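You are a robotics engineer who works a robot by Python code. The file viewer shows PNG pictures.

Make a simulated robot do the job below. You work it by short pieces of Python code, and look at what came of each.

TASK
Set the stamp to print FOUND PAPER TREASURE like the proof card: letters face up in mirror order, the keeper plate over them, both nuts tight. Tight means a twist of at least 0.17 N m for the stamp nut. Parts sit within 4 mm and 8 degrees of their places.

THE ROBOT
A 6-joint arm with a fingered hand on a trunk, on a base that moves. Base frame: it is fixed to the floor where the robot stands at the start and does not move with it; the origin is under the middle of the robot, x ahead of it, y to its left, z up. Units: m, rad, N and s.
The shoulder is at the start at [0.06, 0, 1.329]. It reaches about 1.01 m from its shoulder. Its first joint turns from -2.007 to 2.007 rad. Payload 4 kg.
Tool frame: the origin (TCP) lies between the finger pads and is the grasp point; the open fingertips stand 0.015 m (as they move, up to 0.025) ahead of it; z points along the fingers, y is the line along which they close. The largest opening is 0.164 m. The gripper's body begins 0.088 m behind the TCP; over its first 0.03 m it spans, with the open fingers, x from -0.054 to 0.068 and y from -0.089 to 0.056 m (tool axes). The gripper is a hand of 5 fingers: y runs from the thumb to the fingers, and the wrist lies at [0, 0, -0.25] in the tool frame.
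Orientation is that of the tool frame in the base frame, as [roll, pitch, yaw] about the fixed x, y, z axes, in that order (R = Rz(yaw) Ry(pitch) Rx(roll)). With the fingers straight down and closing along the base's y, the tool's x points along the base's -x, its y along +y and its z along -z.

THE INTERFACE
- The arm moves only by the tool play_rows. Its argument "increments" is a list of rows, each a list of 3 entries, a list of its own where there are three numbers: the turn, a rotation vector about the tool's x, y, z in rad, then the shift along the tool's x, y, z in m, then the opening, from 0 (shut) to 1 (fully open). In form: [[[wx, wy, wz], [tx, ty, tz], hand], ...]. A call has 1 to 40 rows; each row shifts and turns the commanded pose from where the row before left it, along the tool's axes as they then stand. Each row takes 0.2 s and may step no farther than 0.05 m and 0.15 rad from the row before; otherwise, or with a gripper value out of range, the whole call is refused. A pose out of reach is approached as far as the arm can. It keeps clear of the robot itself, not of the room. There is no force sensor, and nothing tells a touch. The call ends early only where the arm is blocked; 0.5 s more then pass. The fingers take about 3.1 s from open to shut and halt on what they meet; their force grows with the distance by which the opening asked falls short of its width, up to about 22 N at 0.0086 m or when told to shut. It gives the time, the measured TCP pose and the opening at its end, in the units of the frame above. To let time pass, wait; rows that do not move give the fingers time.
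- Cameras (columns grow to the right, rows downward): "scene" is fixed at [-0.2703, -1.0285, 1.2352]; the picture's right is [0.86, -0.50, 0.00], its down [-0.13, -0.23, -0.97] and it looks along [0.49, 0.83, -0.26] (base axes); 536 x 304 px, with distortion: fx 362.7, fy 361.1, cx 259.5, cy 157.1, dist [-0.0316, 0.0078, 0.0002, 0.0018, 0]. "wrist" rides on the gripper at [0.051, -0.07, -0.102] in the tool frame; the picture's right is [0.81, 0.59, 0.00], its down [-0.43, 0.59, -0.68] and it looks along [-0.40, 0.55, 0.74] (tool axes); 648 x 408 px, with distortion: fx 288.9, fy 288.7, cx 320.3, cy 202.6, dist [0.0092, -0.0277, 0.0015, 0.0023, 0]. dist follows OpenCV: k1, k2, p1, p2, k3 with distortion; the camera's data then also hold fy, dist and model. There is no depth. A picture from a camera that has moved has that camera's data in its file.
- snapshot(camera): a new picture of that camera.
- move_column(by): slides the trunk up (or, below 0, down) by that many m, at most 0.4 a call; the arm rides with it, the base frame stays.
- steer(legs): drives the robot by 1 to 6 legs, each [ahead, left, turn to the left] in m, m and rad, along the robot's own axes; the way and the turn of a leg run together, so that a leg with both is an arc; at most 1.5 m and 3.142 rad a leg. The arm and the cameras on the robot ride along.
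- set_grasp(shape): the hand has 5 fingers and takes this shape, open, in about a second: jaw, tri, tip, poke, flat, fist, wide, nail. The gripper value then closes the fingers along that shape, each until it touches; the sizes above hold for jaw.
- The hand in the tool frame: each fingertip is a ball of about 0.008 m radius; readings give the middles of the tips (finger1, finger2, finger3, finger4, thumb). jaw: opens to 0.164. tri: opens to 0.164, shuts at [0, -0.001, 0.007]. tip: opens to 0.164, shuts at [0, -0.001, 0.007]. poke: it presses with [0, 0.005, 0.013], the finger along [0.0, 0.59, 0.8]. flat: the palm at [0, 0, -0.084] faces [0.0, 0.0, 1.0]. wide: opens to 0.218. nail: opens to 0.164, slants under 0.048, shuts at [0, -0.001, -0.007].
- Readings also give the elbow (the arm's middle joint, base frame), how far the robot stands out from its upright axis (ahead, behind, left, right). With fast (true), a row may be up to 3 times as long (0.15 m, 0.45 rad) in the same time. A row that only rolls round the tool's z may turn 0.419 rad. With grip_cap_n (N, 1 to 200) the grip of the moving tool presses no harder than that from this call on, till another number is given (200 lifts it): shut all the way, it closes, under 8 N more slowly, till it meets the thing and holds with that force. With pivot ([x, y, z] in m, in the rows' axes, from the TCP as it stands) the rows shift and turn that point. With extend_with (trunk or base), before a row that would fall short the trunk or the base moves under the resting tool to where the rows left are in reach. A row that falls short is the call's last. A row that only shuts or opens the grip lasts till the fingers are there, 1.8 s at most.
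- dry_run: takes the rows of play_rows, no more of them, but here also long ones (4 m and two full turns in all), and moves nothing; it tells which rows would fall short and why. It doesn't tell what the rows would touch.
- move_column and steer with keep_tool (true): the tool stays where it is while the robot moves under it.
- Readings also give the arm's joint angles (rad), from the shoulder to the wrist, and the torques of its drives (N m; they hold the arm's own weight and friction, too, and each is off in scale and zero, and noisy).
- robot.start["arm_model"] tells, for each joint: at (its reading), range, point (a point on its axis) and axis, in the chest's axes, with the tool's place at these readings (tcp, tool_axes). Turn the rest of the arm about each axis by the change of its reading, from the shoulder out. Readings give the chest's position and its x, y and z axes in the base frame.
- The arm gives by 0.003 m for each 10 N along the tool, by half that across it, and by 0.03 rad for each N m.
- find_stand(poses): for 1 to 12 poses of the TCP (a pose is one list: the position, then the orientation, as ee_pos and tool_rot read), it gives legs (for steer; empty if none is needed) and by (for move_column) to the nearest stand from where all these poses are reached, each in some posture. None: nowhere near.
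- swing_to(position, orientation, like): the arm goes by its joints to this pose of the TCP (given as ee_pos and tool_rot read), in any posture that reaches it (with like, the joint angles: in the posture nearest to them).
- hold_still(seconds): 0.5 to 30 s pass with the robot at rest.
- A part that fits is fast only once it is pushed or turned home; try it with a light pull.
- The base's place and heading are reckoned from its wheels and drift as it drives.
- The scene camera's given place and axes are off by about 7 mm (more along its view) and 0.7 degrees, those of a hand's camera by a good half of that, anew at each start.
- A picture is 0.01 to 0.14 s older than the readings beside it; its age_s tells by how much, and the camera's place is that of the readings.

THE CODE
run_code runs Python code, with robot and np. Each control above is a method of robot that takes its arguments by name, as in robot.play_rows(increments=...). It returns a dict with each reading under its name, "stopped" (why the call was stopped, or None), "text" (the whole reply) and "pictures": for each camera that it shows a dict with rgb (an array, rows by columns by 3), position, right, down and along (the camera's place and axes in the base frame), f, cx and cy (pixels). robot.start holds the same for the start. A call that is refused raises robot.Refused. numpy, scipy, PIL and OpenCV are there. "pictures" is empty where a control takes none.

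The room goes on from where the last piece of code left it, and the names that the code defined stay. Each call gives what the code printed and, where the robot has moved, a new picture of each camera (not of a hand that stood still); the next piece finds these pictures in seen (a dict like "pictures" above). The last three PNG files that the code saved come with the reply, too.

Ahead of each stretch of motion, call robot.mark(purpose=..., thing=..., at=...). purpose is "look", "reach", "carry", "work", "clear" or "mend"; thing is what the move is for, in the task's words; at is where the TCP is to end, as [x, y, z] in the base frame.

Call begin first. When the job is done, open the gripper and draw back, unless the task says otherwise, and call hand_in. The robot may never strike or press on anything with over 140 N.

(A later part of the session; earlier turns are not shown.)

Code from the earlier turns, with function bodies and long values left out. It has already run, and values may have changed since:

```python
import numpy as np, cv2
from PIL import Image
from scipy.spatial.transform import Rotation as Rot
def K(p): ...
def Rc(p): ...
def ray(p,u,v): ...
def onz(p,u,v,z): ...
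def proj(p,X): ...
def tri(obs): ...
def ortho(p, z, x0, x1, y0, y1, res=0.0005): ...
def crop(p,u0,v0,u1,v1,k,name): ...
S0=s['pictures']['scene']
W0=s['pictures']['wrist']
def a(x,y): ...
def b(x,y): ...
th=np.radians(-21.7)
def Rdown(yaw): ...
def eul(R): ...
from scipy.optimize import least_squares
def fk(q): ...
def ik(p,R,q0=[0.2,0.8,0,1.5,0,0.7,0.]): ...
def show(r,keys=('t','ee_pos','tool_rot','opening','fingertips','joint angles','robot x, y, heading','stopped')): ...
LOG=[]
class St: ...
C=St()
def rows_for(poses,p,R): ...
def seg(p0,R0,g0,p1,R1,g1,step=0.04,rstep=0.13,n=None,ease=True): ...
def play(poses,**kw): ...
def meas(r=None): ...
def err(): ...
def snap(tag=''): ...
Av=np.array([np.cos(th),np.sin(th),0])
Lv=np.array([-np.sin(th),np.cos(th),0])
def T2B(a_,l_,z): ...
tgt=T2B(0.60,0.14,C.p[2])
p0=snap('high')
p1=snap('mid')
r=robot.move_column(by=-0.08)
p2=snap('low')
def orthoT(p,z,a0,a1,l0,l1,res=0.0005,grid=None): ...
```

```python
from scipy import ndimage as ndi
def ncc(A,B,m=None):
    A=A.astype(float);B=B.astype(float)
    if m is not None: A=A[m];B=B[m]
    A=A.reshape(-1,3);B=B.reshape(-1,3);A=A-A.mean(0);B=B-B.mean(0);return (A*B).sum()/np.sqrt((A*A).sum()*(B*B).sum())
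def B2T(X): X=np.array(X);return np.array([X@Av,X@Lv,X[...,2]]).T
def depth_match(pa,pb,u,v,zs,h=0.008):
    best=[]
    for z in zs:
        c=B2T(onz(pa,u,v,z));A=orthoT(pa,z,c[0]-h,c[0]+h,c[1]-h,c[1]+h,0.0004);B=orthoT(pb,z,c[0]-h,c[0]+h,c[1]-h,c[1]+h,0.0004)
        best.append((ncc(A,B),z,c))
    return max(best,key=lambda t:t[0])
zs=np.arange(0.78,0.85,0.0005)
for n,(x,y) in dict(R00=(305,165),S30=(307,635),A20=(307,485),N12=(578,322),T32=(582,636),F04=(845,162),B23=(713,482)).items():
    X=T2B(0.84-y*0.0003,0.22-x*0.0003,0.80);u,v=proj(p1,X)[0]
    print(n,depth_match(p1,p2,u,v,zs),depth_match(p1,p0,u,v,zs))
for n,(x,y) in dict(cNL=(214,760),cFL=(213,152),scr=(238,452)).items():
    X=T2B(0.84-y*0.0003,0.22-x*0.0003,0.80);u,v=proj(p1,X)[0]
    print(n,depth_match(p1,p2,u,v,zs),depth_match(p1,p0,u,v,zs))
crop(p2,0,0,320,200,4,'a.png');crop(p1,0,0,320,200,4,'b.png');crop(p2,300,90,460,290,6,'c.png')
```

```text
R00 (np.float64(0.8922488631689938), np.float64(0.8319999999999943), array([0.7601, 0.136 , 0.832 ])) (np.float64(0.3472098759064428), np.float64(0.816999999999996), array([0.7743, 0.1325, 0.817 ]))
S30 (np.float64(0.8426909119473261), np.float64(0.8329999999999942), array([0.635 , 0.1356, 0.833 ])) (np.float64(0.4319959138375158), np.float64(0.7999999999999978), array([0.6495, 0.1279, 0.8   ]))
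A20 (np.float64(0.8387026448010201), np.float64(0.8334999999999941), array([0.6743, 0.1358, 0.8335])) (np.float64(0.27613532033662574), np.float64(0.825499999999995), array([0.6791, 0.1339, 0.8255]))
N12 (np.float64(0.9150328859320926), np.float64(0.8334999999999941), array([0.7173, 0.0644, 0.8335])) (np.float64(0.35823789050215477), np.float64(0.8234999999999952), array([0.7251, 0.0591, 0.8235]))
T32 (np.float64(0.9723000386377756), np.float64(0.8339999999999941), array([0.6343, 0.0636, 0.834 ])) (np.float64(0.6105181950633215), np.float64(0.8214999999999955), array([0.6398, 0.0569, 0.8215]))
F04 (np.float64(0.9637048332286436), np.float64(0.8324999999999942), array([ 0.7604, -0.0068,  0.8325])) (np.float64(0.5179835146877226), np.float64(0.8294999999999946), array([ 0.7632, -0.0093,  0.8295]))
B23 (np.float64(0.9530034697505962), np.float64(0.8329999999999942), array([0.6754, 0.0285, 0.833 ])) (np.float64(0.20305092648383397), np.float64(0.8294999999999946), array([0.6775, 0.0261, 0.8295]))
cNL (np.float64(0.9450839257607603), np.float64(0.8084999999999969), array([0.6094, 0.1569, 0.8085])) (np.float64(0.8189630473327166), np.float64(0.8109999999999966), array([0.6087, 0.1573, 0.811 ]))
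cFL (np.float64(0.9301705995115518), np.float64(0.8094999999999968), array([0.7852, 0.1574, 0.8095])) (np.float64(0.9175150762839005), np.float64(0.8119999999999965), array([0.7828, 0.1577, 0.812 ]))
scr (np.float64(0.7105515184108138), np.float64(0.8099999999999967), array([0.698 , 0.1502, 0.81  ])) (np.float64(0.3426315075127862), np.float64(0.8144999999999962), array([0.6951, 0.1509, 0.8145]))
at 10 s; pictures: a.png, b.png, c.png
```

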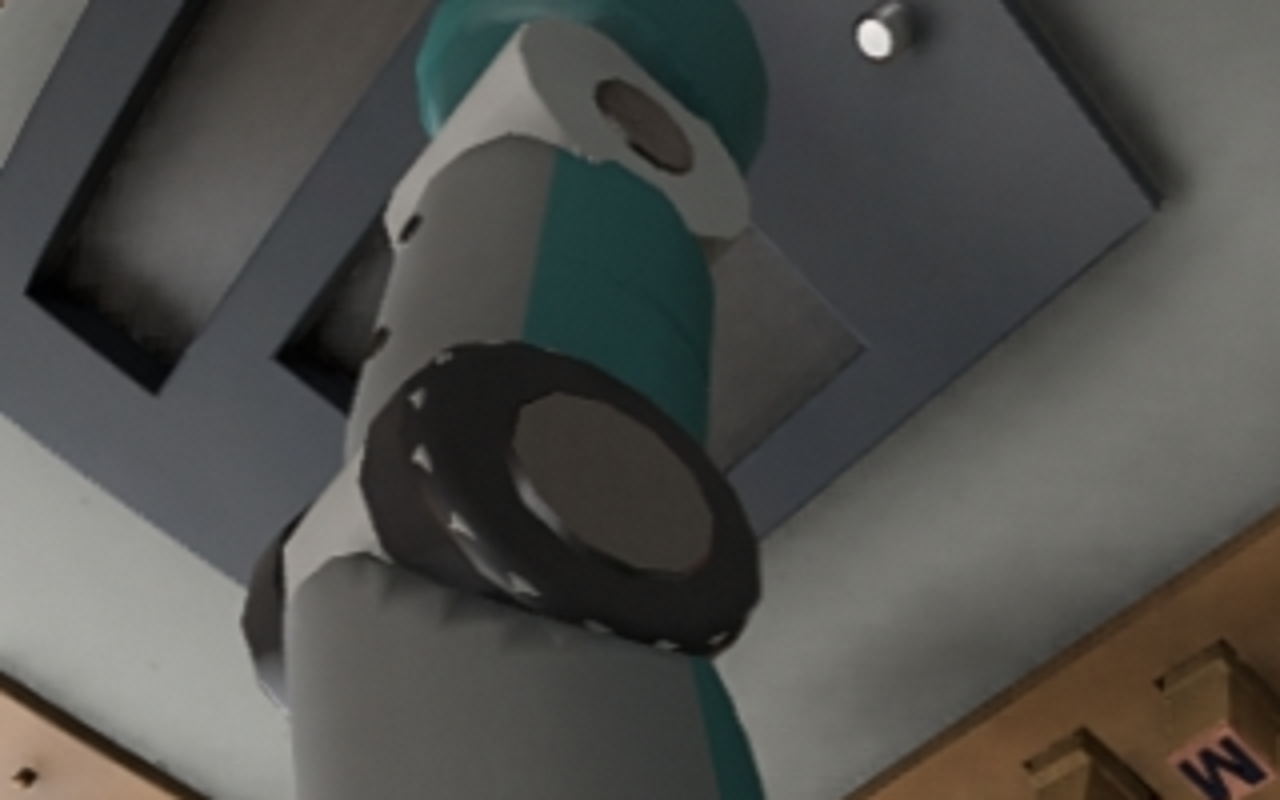

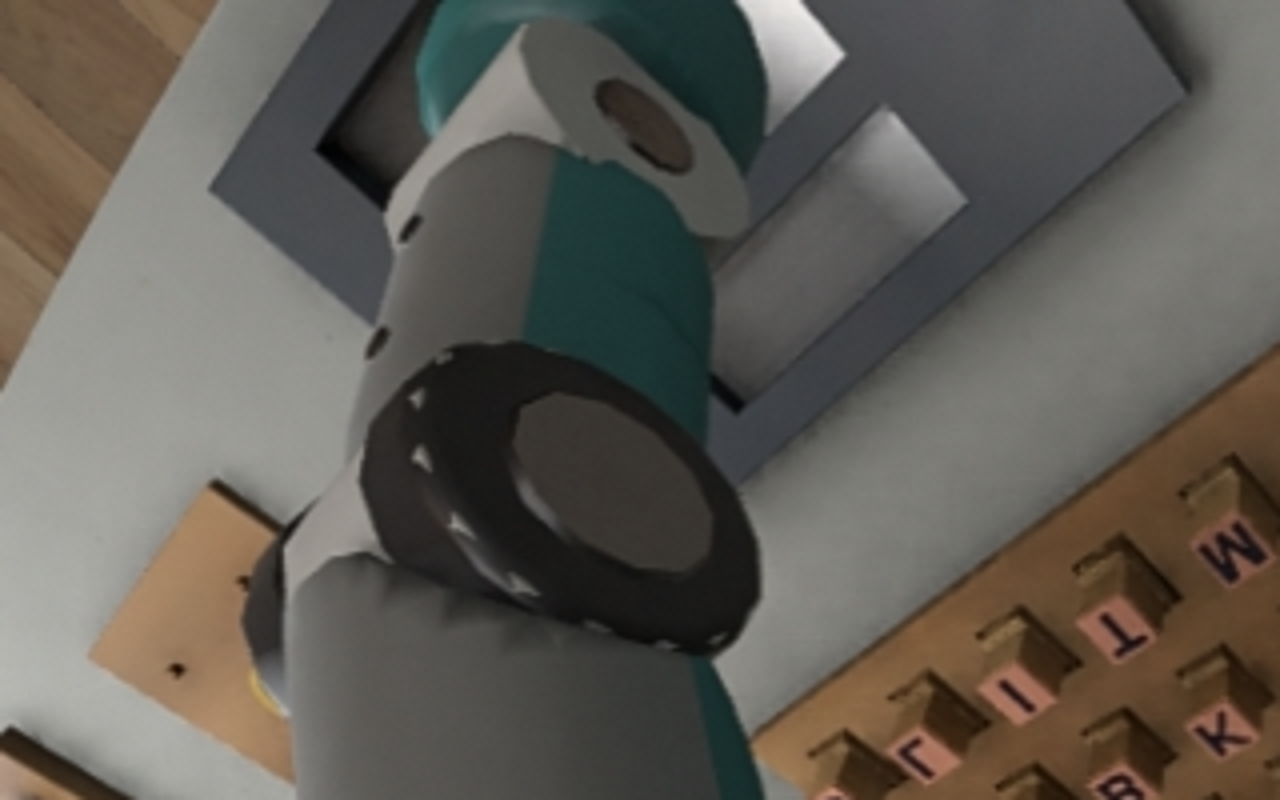

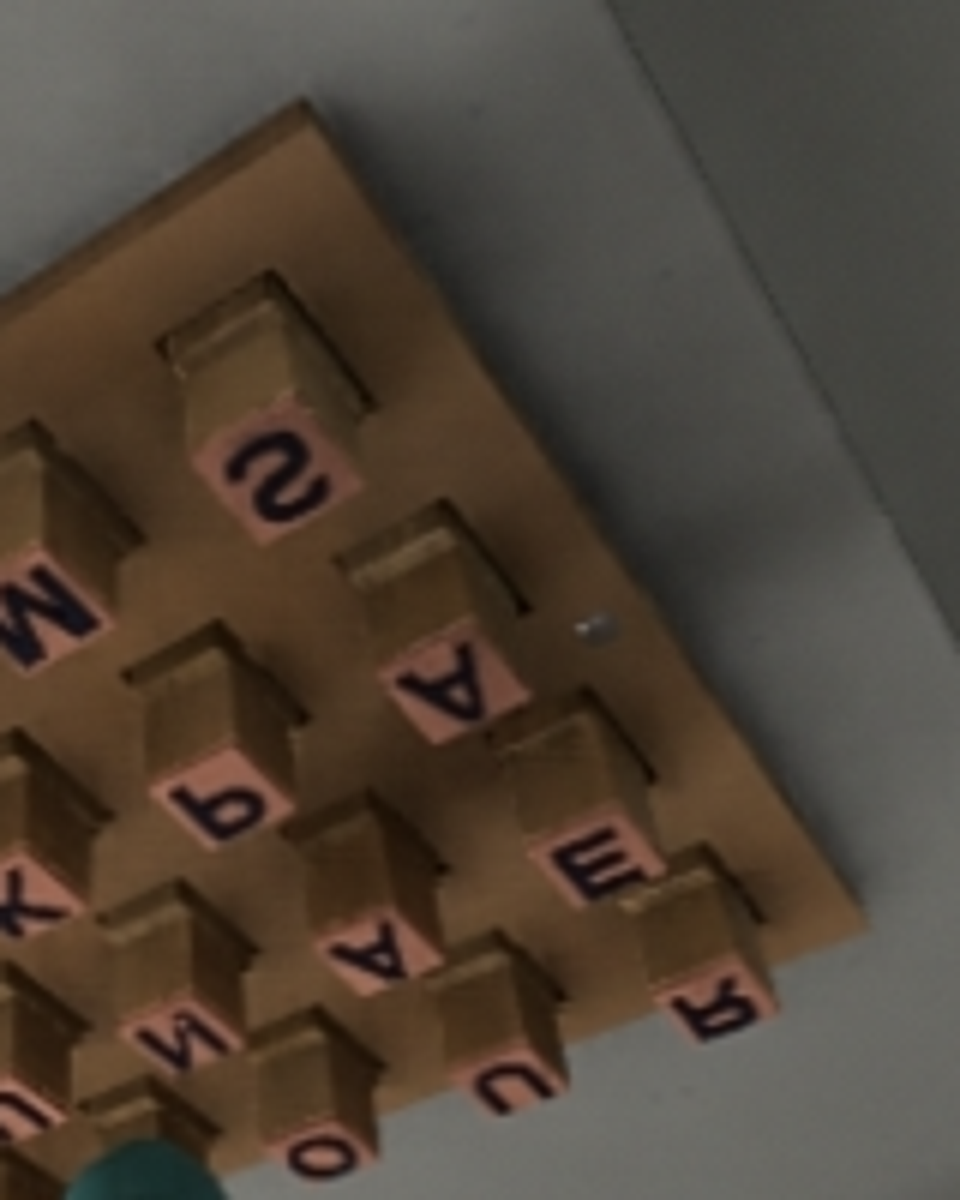

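```python
TRAY=['RUORFP','EANUDE','APKBER','SMTILG']
ZT=0.833
def patch(p,c,z,ha,hl,res=0.00025): return orthoT(p,z,c[0]-ha,c[0]+ha,c[1]-hl,c[1]+hl,res)
def feat(im):
    im=im.astype(np.float32);return im[...,0]*1.0-im[...,1]*0.3
def match(ref,p,c,z,ha,hl,srch=0.004,res=0.00025,f=feat):
    big=patch(p,c,z,ha+srch,hl+srch,res)
    m=cv2.matchTemplate(f(big),f(ref),cv2.TM_CCOEFF_NORMED);i,j=np.unravel_index(m.argmax(),m.shape)
    if i in(0,m.shape[0]-1) or j in (0,m.shape[1]-1): return None,0
    di=(m[i-1,j]-m[i+1,j])/(2*(m[i-1,j]-2*m[i,j]+m[i+1,j]));dj=(m[i,j-1]-m[i,j+1])/(2*(m[i,j-1]-2*m[i,j]+m[i,j+1]))
    n=srch/res
    return np.array([c[0]-(i+di-n)*res,c[1]-(j+dj-n)*res]),float(m[i,j])
im=orthoT(p1,ZT,0.61,0.79,-0.065,0.16,0.0002)
Image.fromarray(im).save('a.png')
Image.fromarray(np.vstack([orthoT(q,0.813,0.43,0.58,-0.02,0.22,0.0003) for q in (p1,p2)])).save('b.png')
Image.fromarray(orthoT(p0,0.813,0.43,0.58,-0.02,0.22,0.0003)).save('c.png')
```

```text
at 10 s; pictures: a.png, b.png, c.png
```

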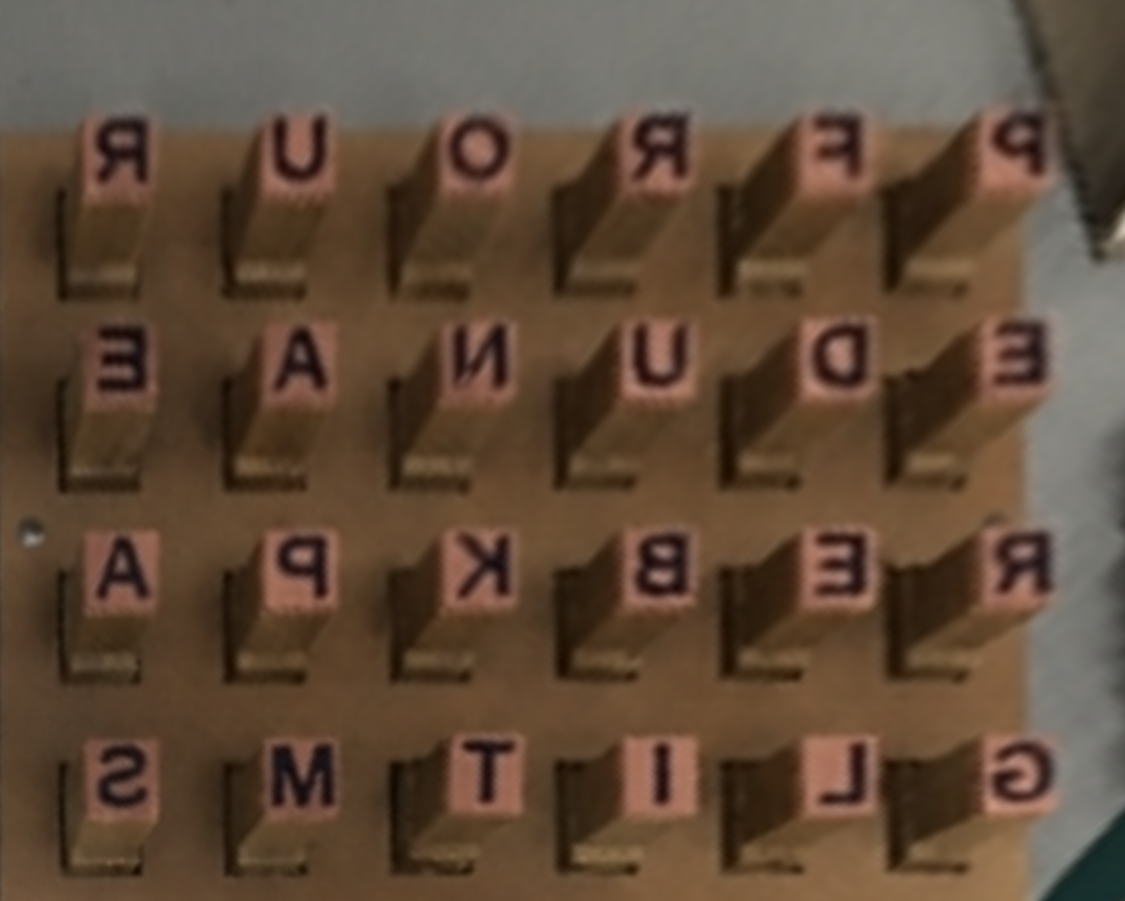

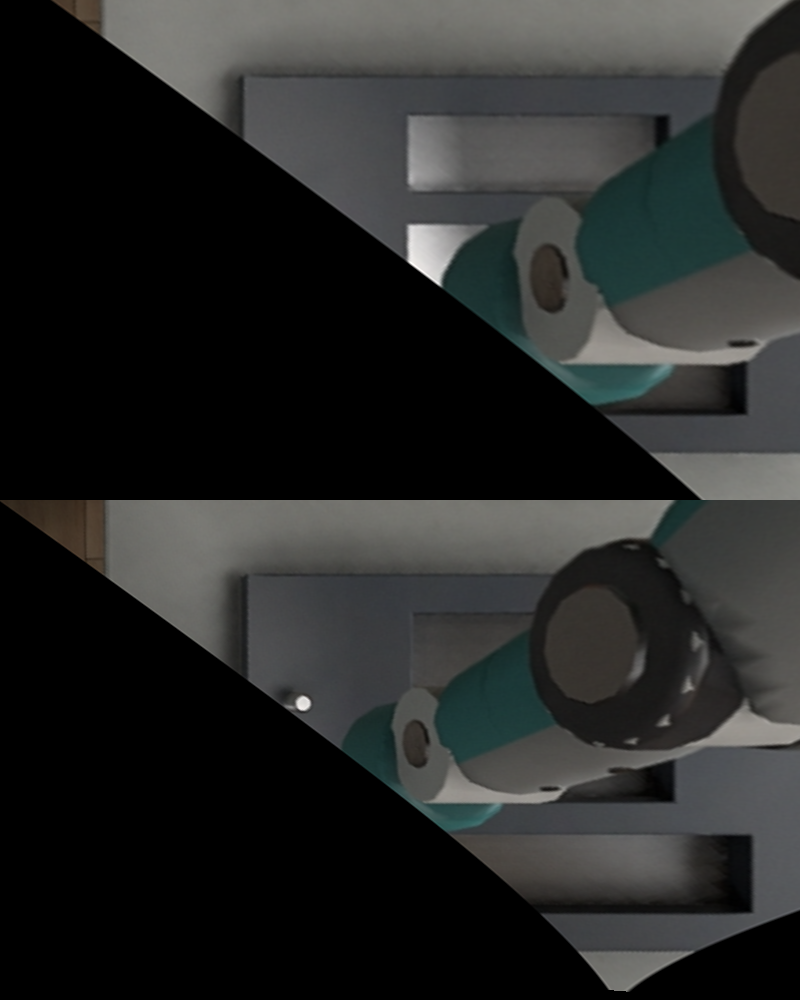

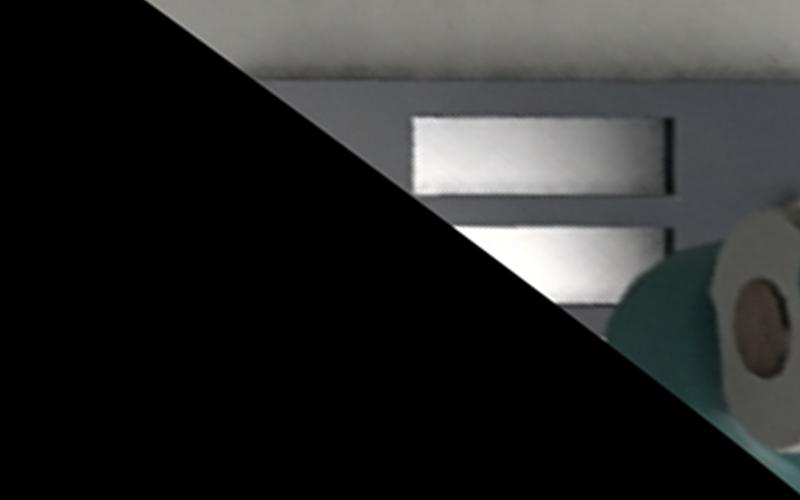

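```python
p3=snap('low2')
for q in (p0,p1,p2,p3):
    pp,RR=meas(q['rd']);print(q['rd']['ee_pos'],q['rd']['tool_rot'],q['age_s'],(RR.T@(q['position']-pp)),(RR.T@Rc(q)).T.ravel())
print(np.abs(p3['rgb'].astype(int)-p2['rgb']).mean())
c0=np.array([0.79-160*0.0002,0.16-120*0.0002])
GR={}
for i in range(4):
  for j in range(6):
    GR[i,j]=np.array([0.79-(155+i*207.5)*0.0002,0.16-(120+j*180)*0.0002])
OBS={}
for k,c in GR.items():
    ref=patch(p1,c,ZT,0.008,0.0075)
    row=[]
    for vi,q in enumerate((p0,p1,p2,p3)):
        m,sc_=match(ref,q,c,ZT,0.008,0.0075,srch=0.006)
        if m is not None and sc_>0.8: OBS[k,vi]=proj(q,T2B(m[0],m[1],ZT))[0];row.append(((m-c)*1000).round(2))
        else: row.append(None)
    print(k,row)
```

```text
[0.6092, -0.091, 1.0919] [3.141, 0.005, 1.193] 0.035 [ 0.0504 -0.0714 -0.102 ] [ 0.8079  0.5894  0.002  -0.4324  0.5949 -0.6777 -0.4007  0.5466  0.7353]
[0.6082, -0.0914, 0.9729] [3.141, 0.005, 1.193] 0.038 [ 0.0522 -0.0702 -0.103 ] [ 0.8086  0.5884  0.     -0.4332  0.5954 -0.6766 -0.3981  0.5471  0.7364]
[0.608, -0.0914, 0.8925] [3.141, 0.005, 1.193] 0.039 [ 0.05   -0.0699 -0.1025] [ 0.8098  0.5867 -0.0002 -0.4316  0.5956 -0.6774 -0.3974  0.5486  0.7356]
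[0.608, -0.0914, 0.8925] [3.141, 0.005, 1.193] 0.039 [ 0.05   -0.0699 -0.1025] [ 0.8098  0.5867 -0.0002 -0.4316  0.5956 -0.6774 -0.3974  0.5486  0.7356]
10.754560286048577
(0, 0) [array([-0.78, -2.07]), array([-0., -0.]), array([-0.68, -0.36]), array([-0.68, -0.36])]
(0, 1) [array([-0.77, -2.11]), array([ 0., -0.]), array([-0.73, -0.29]), array([-0.71, -0.29])]
(0, 2) [array([-0.93, -2.18]), array([ 0., -0.]), array([-0.51, -0.25]), array([-0.5 , -0.26])]
(0, 3) [array([-0.76, -2.12]), array([-0., -0.]), None, None]
(0, 4) [array([-0.59, -2.07]), array([-0., -0.]), array([-0.19,  0.  ]), array([-0.19,  0.01])]
(0, 5) [array([-0.69, -2.1 ]), array([ 0., -0.]), array([-0.3 ,  0.35]), array([-0.28,  0.35])]
(1, 0) [array([-0.75, -2.07]), array([-0.,  0.]), array([-0.51, -0.46]), array([-0.52, -0.45])]
(1, 1) [array([-0.66, -2.02]), array([ 0., -0.]), array([-0.54, -0.36]), array([-0.54, -0.35])]
(1, 2) [array([-0.75, -2.04]), array([-0., -0.]), array([-0.31, -0.27]), array([-0.31, -0.27])]
(1, 3) [array([-0.75, -2.01]), array([ 0., -0.]), array([-0.36, -0.05]), array([-0.36, -0.05])]
(1, 4) [array([-0.83, -2.02]), array([-0., -0.]), array([-0.04, -0.03]), array([-0.05, -0.04])]
(1, 5) [array([-0.85, -2.14]), array([-0., -0.]), array([0.05, 0.04]), array([0.04, 0.05])]
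(2, 0) [array([-0.75, -2.01]), array([-0.,  0.]), array([-0.45, -0.54]), array([-0.46, -0.55])]
(2, 1) [array([-0.82, -2.02]), array([ 0., -0.]), array([-0.24, -0.45]), array([-0.25, -0.44])]
(2, 2) [array([-0.74, -2.02]), array([ 0., -0.]), array([-0.06, -0.32]), array([-0.06, -0.32])]
(2, 3) [array([-0.79, -2.13]), array([ 0., -0.]), array([-0.03, -0.18]), array([-0.02, -0.19])]
(2, 4) [array([-0.79, -2.23]), array([ 0., -0.]), array([ 0.1 , -0.05]), array([ 0.09, -0.04])]
(2, 5) [array([-0.69, -2.06]), array([-0., -0.]), array([ 0.33, -0.02]), array([ 0.33, -0.02])]
(3, 0) [array([-0.73, -2.15]), array([-0.,  0.]), array([-0.17, -0.59]), array([-0.17, -0.59])]
(3, 1) [array([-0.69, -2.09]), array([-0., -0.]), array([-0.06, -0.56]), array([-0.06, -0.56])]
(3, 2) [array([-0.78, -2.09]), array([-0.,  0.]), array([ 0.11, -0.37]), array([ 0.11, -0.37])]
(3, 3) [array([-0.78, -2.02]), array([-0.,  0.]), array([ 0.19, -0.23]), array([ 0.19, -0.23])]
(3, 4) [array([-0.82, -2.1 ]), array([-0., -0.]), array([ 0.37, -0.06]), array([ 0.39, -0.09])]
(3, 5) [array([-0.94, -1.99]), array([ 0., -0.]), None, None]
at 10 s; pictures: none, as the robot has not moved
```

```python
TC0=np.array([0.051,-0.070,-0.102])
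_r=np.array([0.809,0.5878,0]);_r/=np.linalg.norm(_r);_a=np.array([-0.3978,0.5475,0.7362]);_a-=_r*(_a@_r);_a/=np.linalg.norm(_a)
RC0=np.array([_r,np.cross(_a,_r),_a]).T
def rv(x): return Rot.from_rotvec(x).as_matrix()
def toolread(q):
    p1_,R1=meas(q['rd']);U,_,Vt=np.linalg.svd(Rc(q));R2=U@Vt@RC0.T;Rm=R1@rv(0.5*Rot.from_matrix(R1.T@R2).as_rotvec())
    p2_=q['position']-Rm@TC0;return (p1_+p2_)/2,Rm
CAL=np.zeros(6)  # dt, dr (camera axes)
def mkcam(q,tp,tR,cal=None):
    cal=CAL if cal is None else cal
    R=tR@RC0@rv(cal[3:]);o=dict(q);o['position']=tp+tR@(TC0+cal[:3]);o['right'],o['down'],o['along']=R.T;o['tp']=tp;o['tR']=tR;return o
def fproj(q,X):
    c=(np.atleast_2d(X)-q['position'])@Rc(q);x=c[:,0]/c[:,2];y=c[:,1]/c[:,2];r2=x*x+y*y;k1,k2,p1_,p2_,k3=q['dist']
    f=1+k1*r2+k2*r2*r2;xd=x*f+2*p1_*x*y+p2_*(r2+2*x*x);yd=y*f+p1_*(r2+2*y*y)+2*p2_*x*y
    return np.c_[q['f']*xd+q['cx'],q['fy']*yd+q['cy']]
views=[p0,p1,p2];keys=list(GR)
def unpack(x): return x[:3],x[3:21].reshape(3,6),x[21],x[22:].reshape(-1,2)
def res(x):
    dr,dv,z,pts=unpack(x);out=[dr/0.007,(dv/[.0005,.0005,.0005,.001,.001,.001]).ravel()]
    for vi,q in enumerate(views):
        tp,tR=toolread(q);cq=mkcam(q,tp+dv[vi,:3],rv(dv[vi,3:])@tR,np.r_[0,0,0,dr])
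        ks=[n for n,k in enumerate(keys) if (k,vi) in OBS]
        X=pts[ks,0:1]*Av+pts[ks,1:2]*Lv+[0,0,z]
        out.append(((fproj(cq,X)-np.array([OBS[keys[n],vi] for n in ks]))/0.08).ravel())
    return np.concatenate(out)
x0=np.r_[np.zeros(21),ZT,np.array([GR[k] for k in keys]).ravel()]
so=least_squares(res,x0,x_scale=0.001);dr,dv,z,pts=unpack(so.x);print(so.cost,len(so.fun),dr,dv*1000,z)
sd=np.sqrt(np.diag(np.linalg.inv(so.jac.T@so.jac)));print(sd[:3],sd[21])
print(pts.reshape(4,6,2)[[0,3]][:,[0,5]])
for n,pa,pb in [('card BL',(p1,130+399/3,762/3),(S0,280+840/6,150+350/6)),('card TL',(p1,130+492/3,1027/3),(S0,280+957/6,150+125/6)),('card TR',(p1,130+312/3,1128/3),(S0,280+1297/6,150+234/6))]:
    X,e_=tri([pa,pb]);print(n,B2T(X),e_)
print(B2T(onz(p1,130+399/3,762/3,0.80)),B2T(onz(p1,130+262/3,893/3,0.80)))
```

```text
12.601450578108876 161 [0.0012 0.0019 0.0018] [[ 0.0669  0.0629  0.0639  0.0308 -0.1447  0.0324]
 [-0.0493 -0.1348 -0.1578 -0.0923  0.1875  0.3665]
 [-0.0176  0.072   0.0939  0.1104 -0.0744 -0.3987]] 0.8308676917304432
[0.0017 0.0049 0.0053] 0.001023803110783211
[[[ 0.7607  0.1358]
  [ 0.7603 -0.0448]]

 [[ 0.6354  0.1357]
  [ 0.6353 -0.0449]]]
card BL [ 0.777  -0.1036  0.79  ] [0.0016, 0.0016]
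card TL [ 0.8423 -0.0834  0.9066] [0.0054, 0.0054]
card TR [ 0.8902 -0.2577  0.9078] [0.006, 0.006]
[ 0.7702 -0.0946  0.8   ] [ 0.8175 -0.2572  0.8   ]
at 10 s; pictures: none, as the robot has not moved
```

```python
PT={k:pts[n] for n,k in enumerate(keys)};ZT=0.831
R0=Rdown(th)
c=PT[0,4];tg=T2B(c[0],c[1],0.872)
robot.mark(purpose='reach',thing='letter F',at=[float(tg[0]),float(tg[1]),0.835])
r=play(seg(C.p,C.R,1,tg,R0,0.18,n=12));show(r);print(err())
p4=snap('F hover');print(p4['rd'])
crop(p4,160,40,480,360,4,'a.png')
```

```text
t 13.9
ee_pos [0.7024, -0.288, 0.871]
tool_rot [-3.141, 0.003, 1.193]
opening 0.0287
fingertips [[0.1113, -0.0357, -0.0097], [0.0128, 0.0174, 0.0063], [-0.0122, 0.0167, 0.0067], [-0.111, -0.036, -0.0101], [0.0, -0.0224, 0.007]]
joint angles [0.386, 0.853, 0.0, 1.356, -0.003, 0.932, -0.007]
robot x, y, heading [0.045, -0.0503, -0.006]
stopped None
('pos err mm', array([-0.9,  1.4, -1. ]), 'rot err mrad', array([-2.6,  1.7,  0.9]))
{'ee_pos': [0.7024, -0.288, 0.871], 'tool_rot': [-3.141, 0.003, 1.193], 'opening': 0.0287, 'fingertips': [[0.1113, -0.0357, -0.0097], [0.0128, 0.0174, 0.0063], [-0.0122, 0.0167, 0.0067], [-0.111, -0.036, -0.0101], [0.0, -0.0224, 0.007]], 'joint angles': [0.386, 0.853, 0.0, 1.356, -0.003, 0.932, -0.007]}
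at 14 s; pictures: scene, wrist, a.png
```

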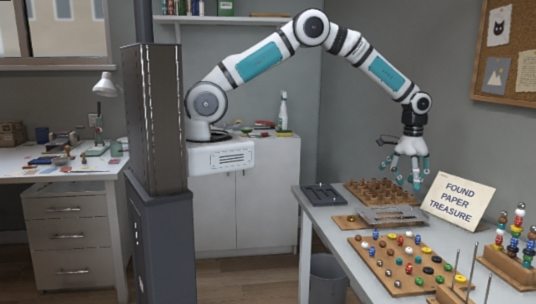

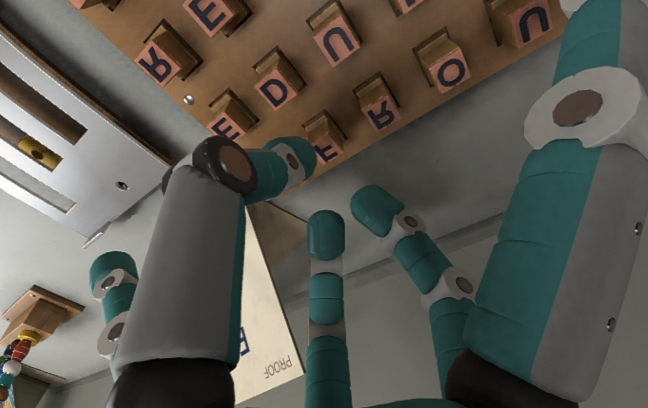

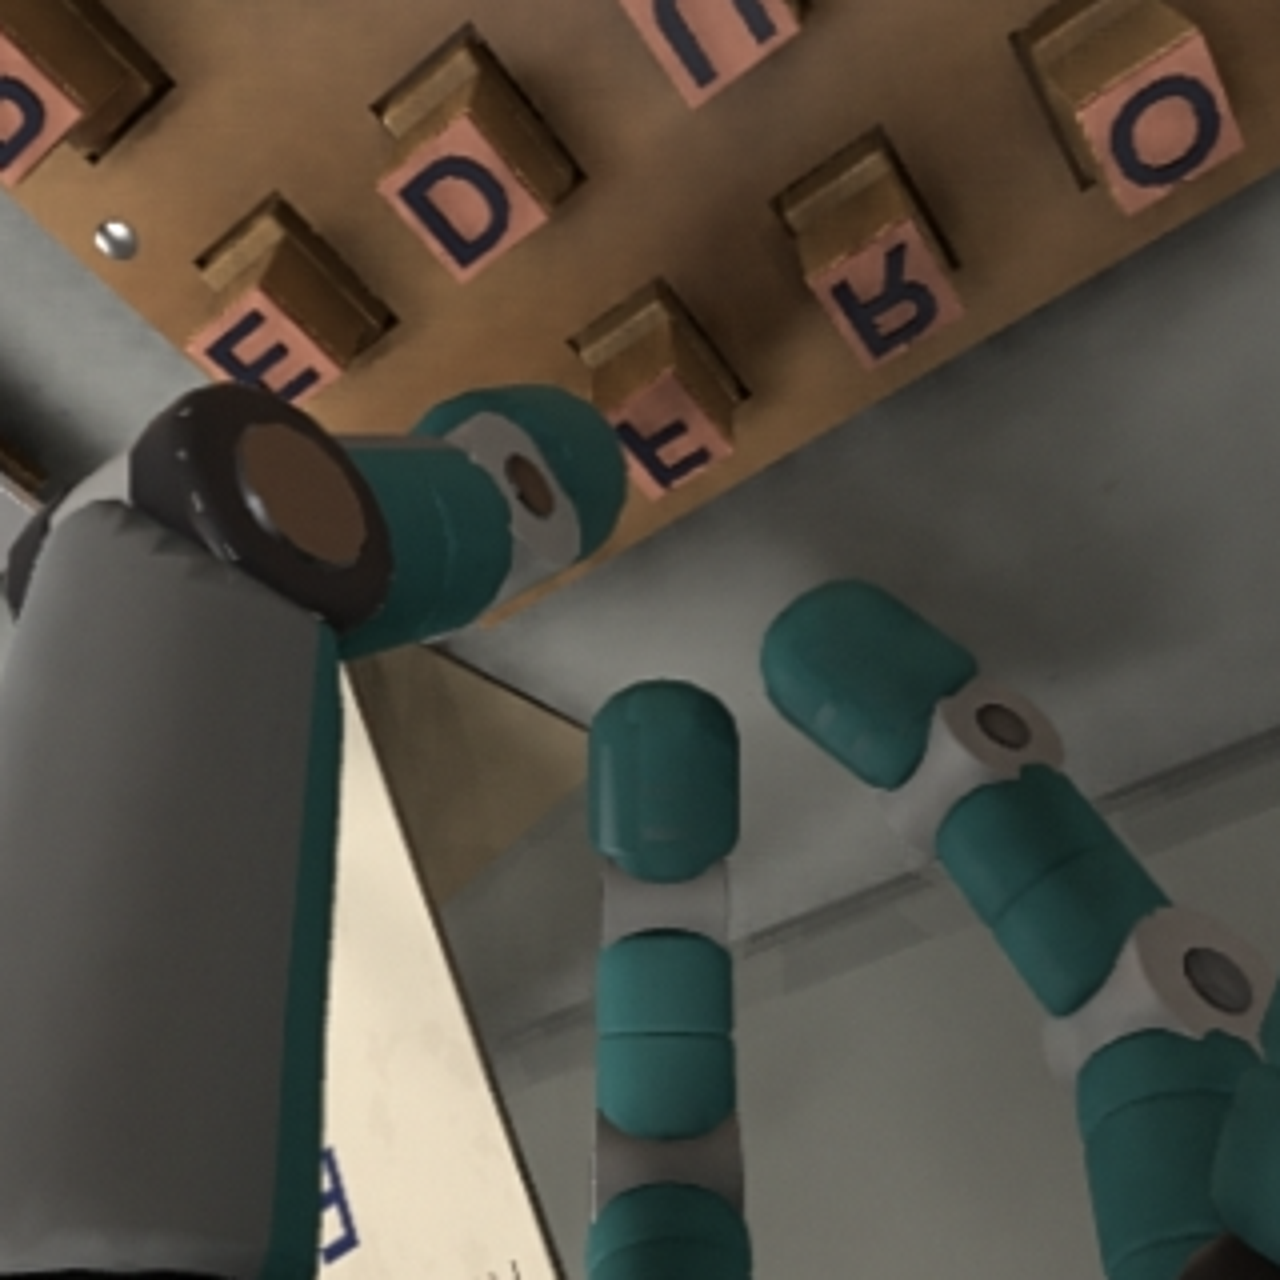

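```python
def toolcam(q,cal): return mkcam(q,np.zeros(3),np.eye(3),cal)
def sph(cq,X,rad,n=60):
    d=X-cq['position'];D=np.linalg.norm(d);d/=D;u=np.cross(d,[0,0,1.]);u/=np.linalg.norm(u);v=np.cross(d,u)
    t=np.linspace(0,2*np.pi,n);rr=rad*np.sqrt(1-(rad/D)**2);cc=X-d*rad*rad/D
    return fproj(cq,cc+rr*(np.outer(np.cos(t),u)+np.outer(np.sin(t),v)))
def overlay(q,polys,box,k,name=None,col=(255,255,0)):
    u0,v0,u1,v1=box;im=np.array(Image.fromarray(q['rgb'][v0:v1,u0:u1]).resize(((u1-u0)*k,(v1-v0)*k),Image.BICUBIC))
    for P_ in polys:
        pp=((np.array(P_)-[u0,v0]+.5)*k-.5)*16
        cv2.polylines(im,[pp.round().astype(np.int32)],False,col,1,cv2.LINE_AA,4)
    if name: Image.fromarray(im).save(name)
    return im
cq=toolcam(p4,np.zeros(6));FT=np.array(p4['rd']['fingertips'])
overlay(p4,[sph(cq,X,0.008) for X in FT[1:]],(240,115,430,275),6,'a.png')
overlay(p4,[sph(cq,X,0.008) for X in FT[1:]],(70,230,170,330),6,'b.png')
FT2=np.array(p2['rd']['fingertips'])
overlay(p2,[sph(cq,X,0.008) for X in FT2[1:]],(290,200,510,330),5,'c.png')
```

```text
at 14 s; pictures: a.png, b.png, c.png
```

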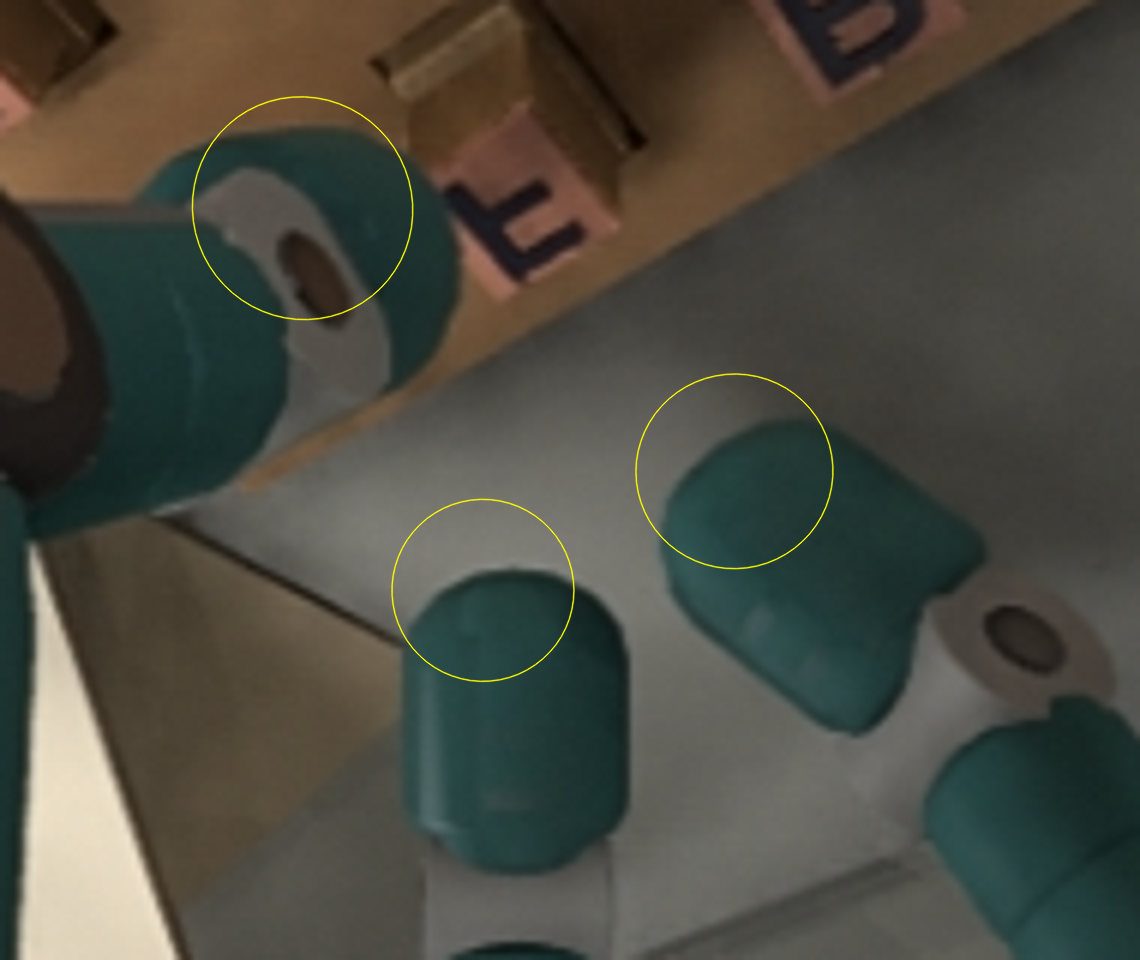

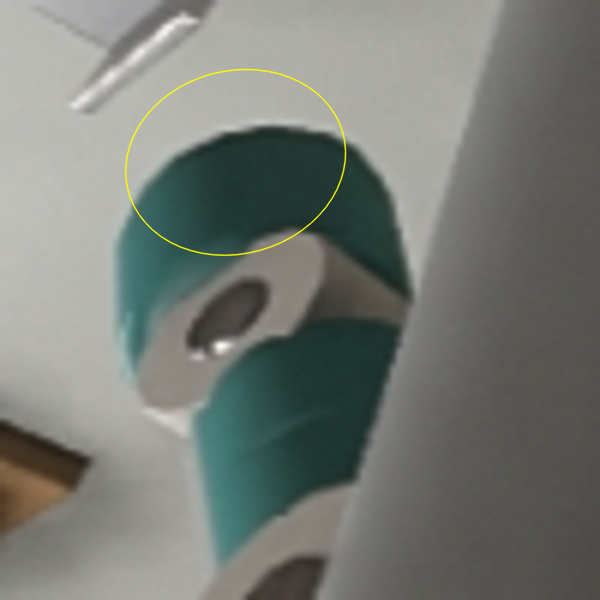

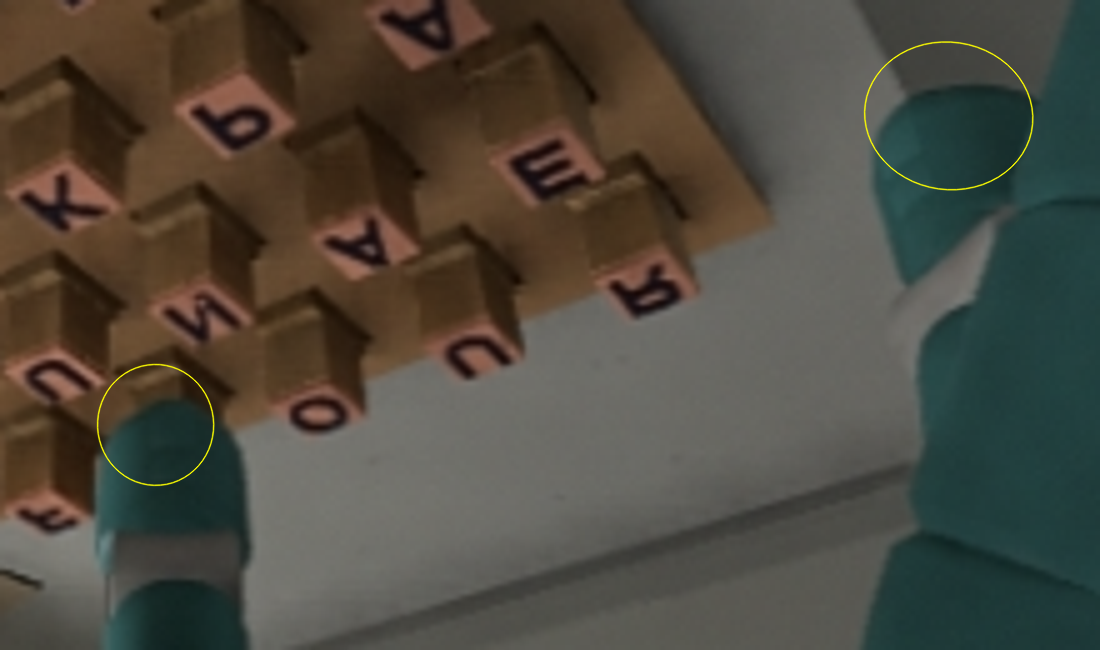

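```python
views=[p0,p1,p2,p4]
for k in keys: OBS.pop((k,3),None)
def cur(q,cal=None): return mkcam(q,*toolread(q),cal)
def inside(q,X,m=4):
    uv=fproj(q,X);return (uv[:,0]>m).all() and (uv[:,0]<647-m).all() and (uv[:,1]>m).all() and (uv[:,1]<407-m).all()
def quad(c,z,ha,hl): return np.array([T2B(c[0]+i*ha,c[1]+j*hl,z) for i,j in((1,1),(1,-1),(-1,-1),(-1,1),(1,1))])
for k,c in GR.items():
    if not inside(p4,quad(c,0.833,0.008,0.0075)): continue
    ref=patch(p1,c,0.833,0.008,0.0075);m,sc_=match(ref,p4,c,0.833,0.008,0.0075,srch=0.006)
    print(k,sc_)
    if m is not None and sc_>0.7 and k not in((0,5),(1,5)): OBS[k,3]=proj(p4,T2B(m[0],m[1],0.833))[0]
nv=4
def unpack(x): return x[:3],x[3:3+6*nv].reshape(nv,6),x[3+6*nv],x[4+6*nv:].reshape(-1,2)
x0=np.r_[np.zeros(3+6*nv),ZT,pts.ravel()]
so=least_squares(res,x0,x_scale=0.001,loss='soft_l1');dr,dv,z,pts=unpack(so.x);print(so.cost,len(so.fun),dr,dv*1000,z)
sd=np.sqrt(np.diag(np.linalg.inv(so.jac.T@so.jac)));print(sd[:3],sd[3+6*nv])
print(pts.reshape(4,6,2)[[0,3]][:,[0,5]])
crop(p4,290,170,490,408,5,'a.png');crop(p2,280,260,380,408,7,'b.png')
```

```text
(0, 2) 0.9003318548202515
(0, 3) 0.9325665831565857
(0, 4) 0.6036693453788757
(0, 5) 0.5132753849029541
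(1, 3) 0.900749146938324
(1, 4) 0.8947875499725342
(1, 5) 0.7785452008247375
(2, 5) 0.8661882877349854
16.441485382648278 177 [-0.0001  0.006  -0.0006] [[-0.1167  0.079   0.0877  0.0188 -0.2939 -0.1001]
 [ 0.0319 -0.1687  0.0358 -0.1581  0.269   0.3241]
 [ 0.2391 -0.0063  0.427   0.0791  0.3804 -0.4278]
 [-0.1389  0.0895 -0.9953  0.0896 -0.4176  0.2655]] 0.8316937765904018
[0.0017 0.002  0.0024] 0.0008694919867839796
[[[ 0.7613  0.1369]
  [ 0.7617 -0.0434]]

 [[ 0.636   0.1363]
  [ 0.6366 -0.0438]]]
at 14 s; pictures: a.png, b.png
```

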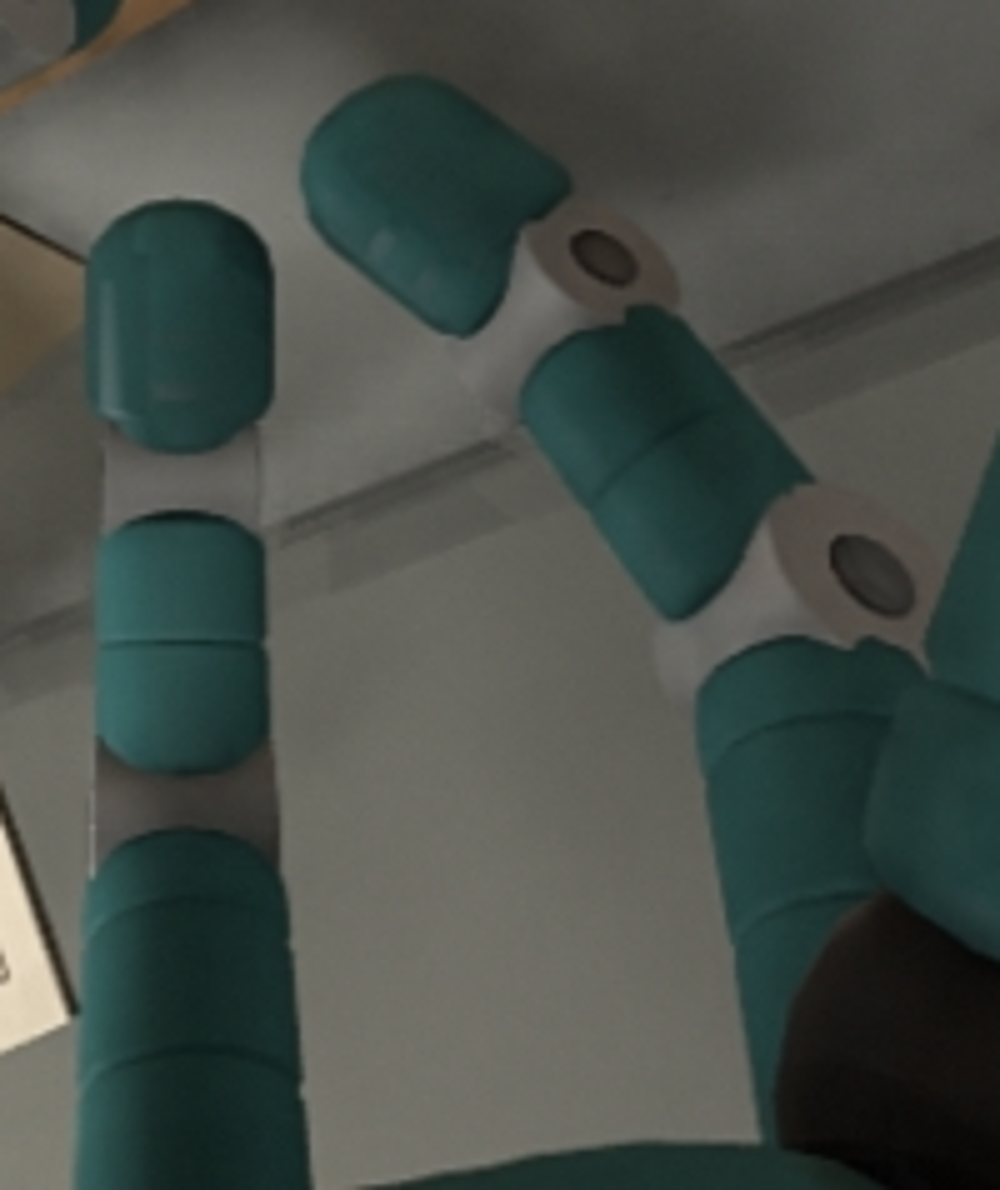

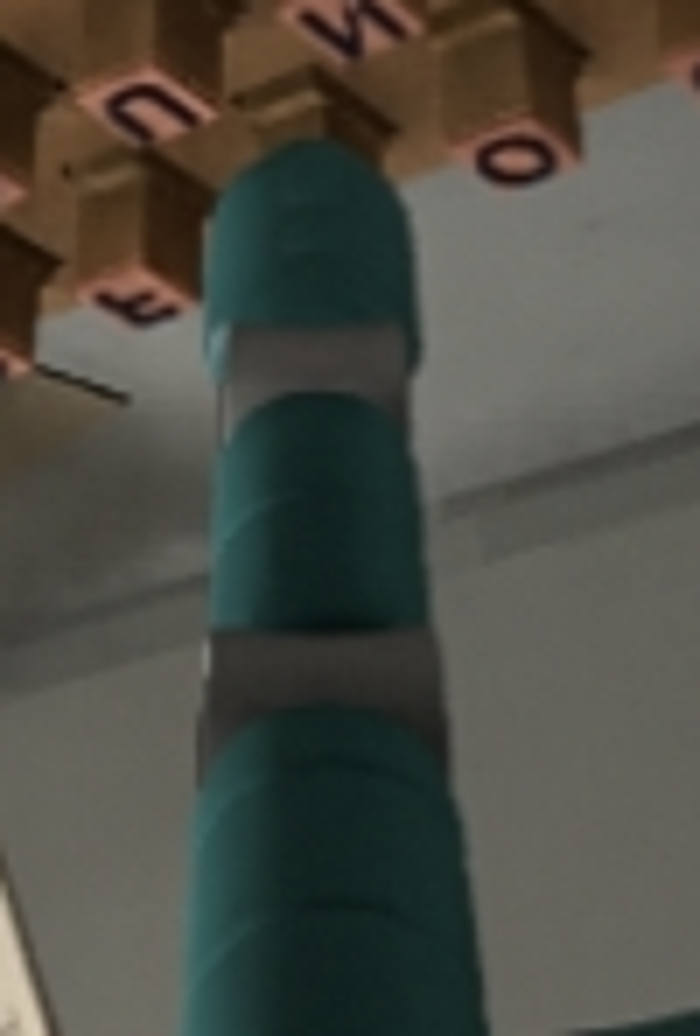

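```python
def tile(items,k,ncol):
    ims=[]
    for q,u,v,h in items:
        im=np.array(Image.fromarray(q['rgb'][v-h:v+h,u-h:u+h]).resize((300,300),Image.BICUBIC));im=np.clip(im.astype(float)*1.6,0,255).astype(np.uint8)
        for t in range(0,301,50):
            cv2.line(im,(t,0),(t,6),(255,255,0));cv2.line(im,(0,t),(6,t),(255,255,0))
        cv2.drawMarker(im,(150,150),(255,255,0),cv2.MARKER_CROSS,10)
        ims.append(im)
    while len(ims)%ncol: ims.append(np.zeros_like(ims[0]))
    return np.vstack([np.hstack(ims[i:i+ncol]) for i in range(0,len(ims),ncol)])
PINS=[(W0,163,32,30),(W0,155,124,30),(W0,502,31,30),(W0,521,121,30),(p4,292,161,30),(p4,235,163,30),(p4,411,221,30),(p4,464,285,30),(p4,108,283,30),(p4,577,107,30),(p2,566,107,30),(p2,155,124,30)]
Image.fromarray(tile(PINS,5,4)).save('a.png')
```

```text
at 14 s; pictures: a.png
```

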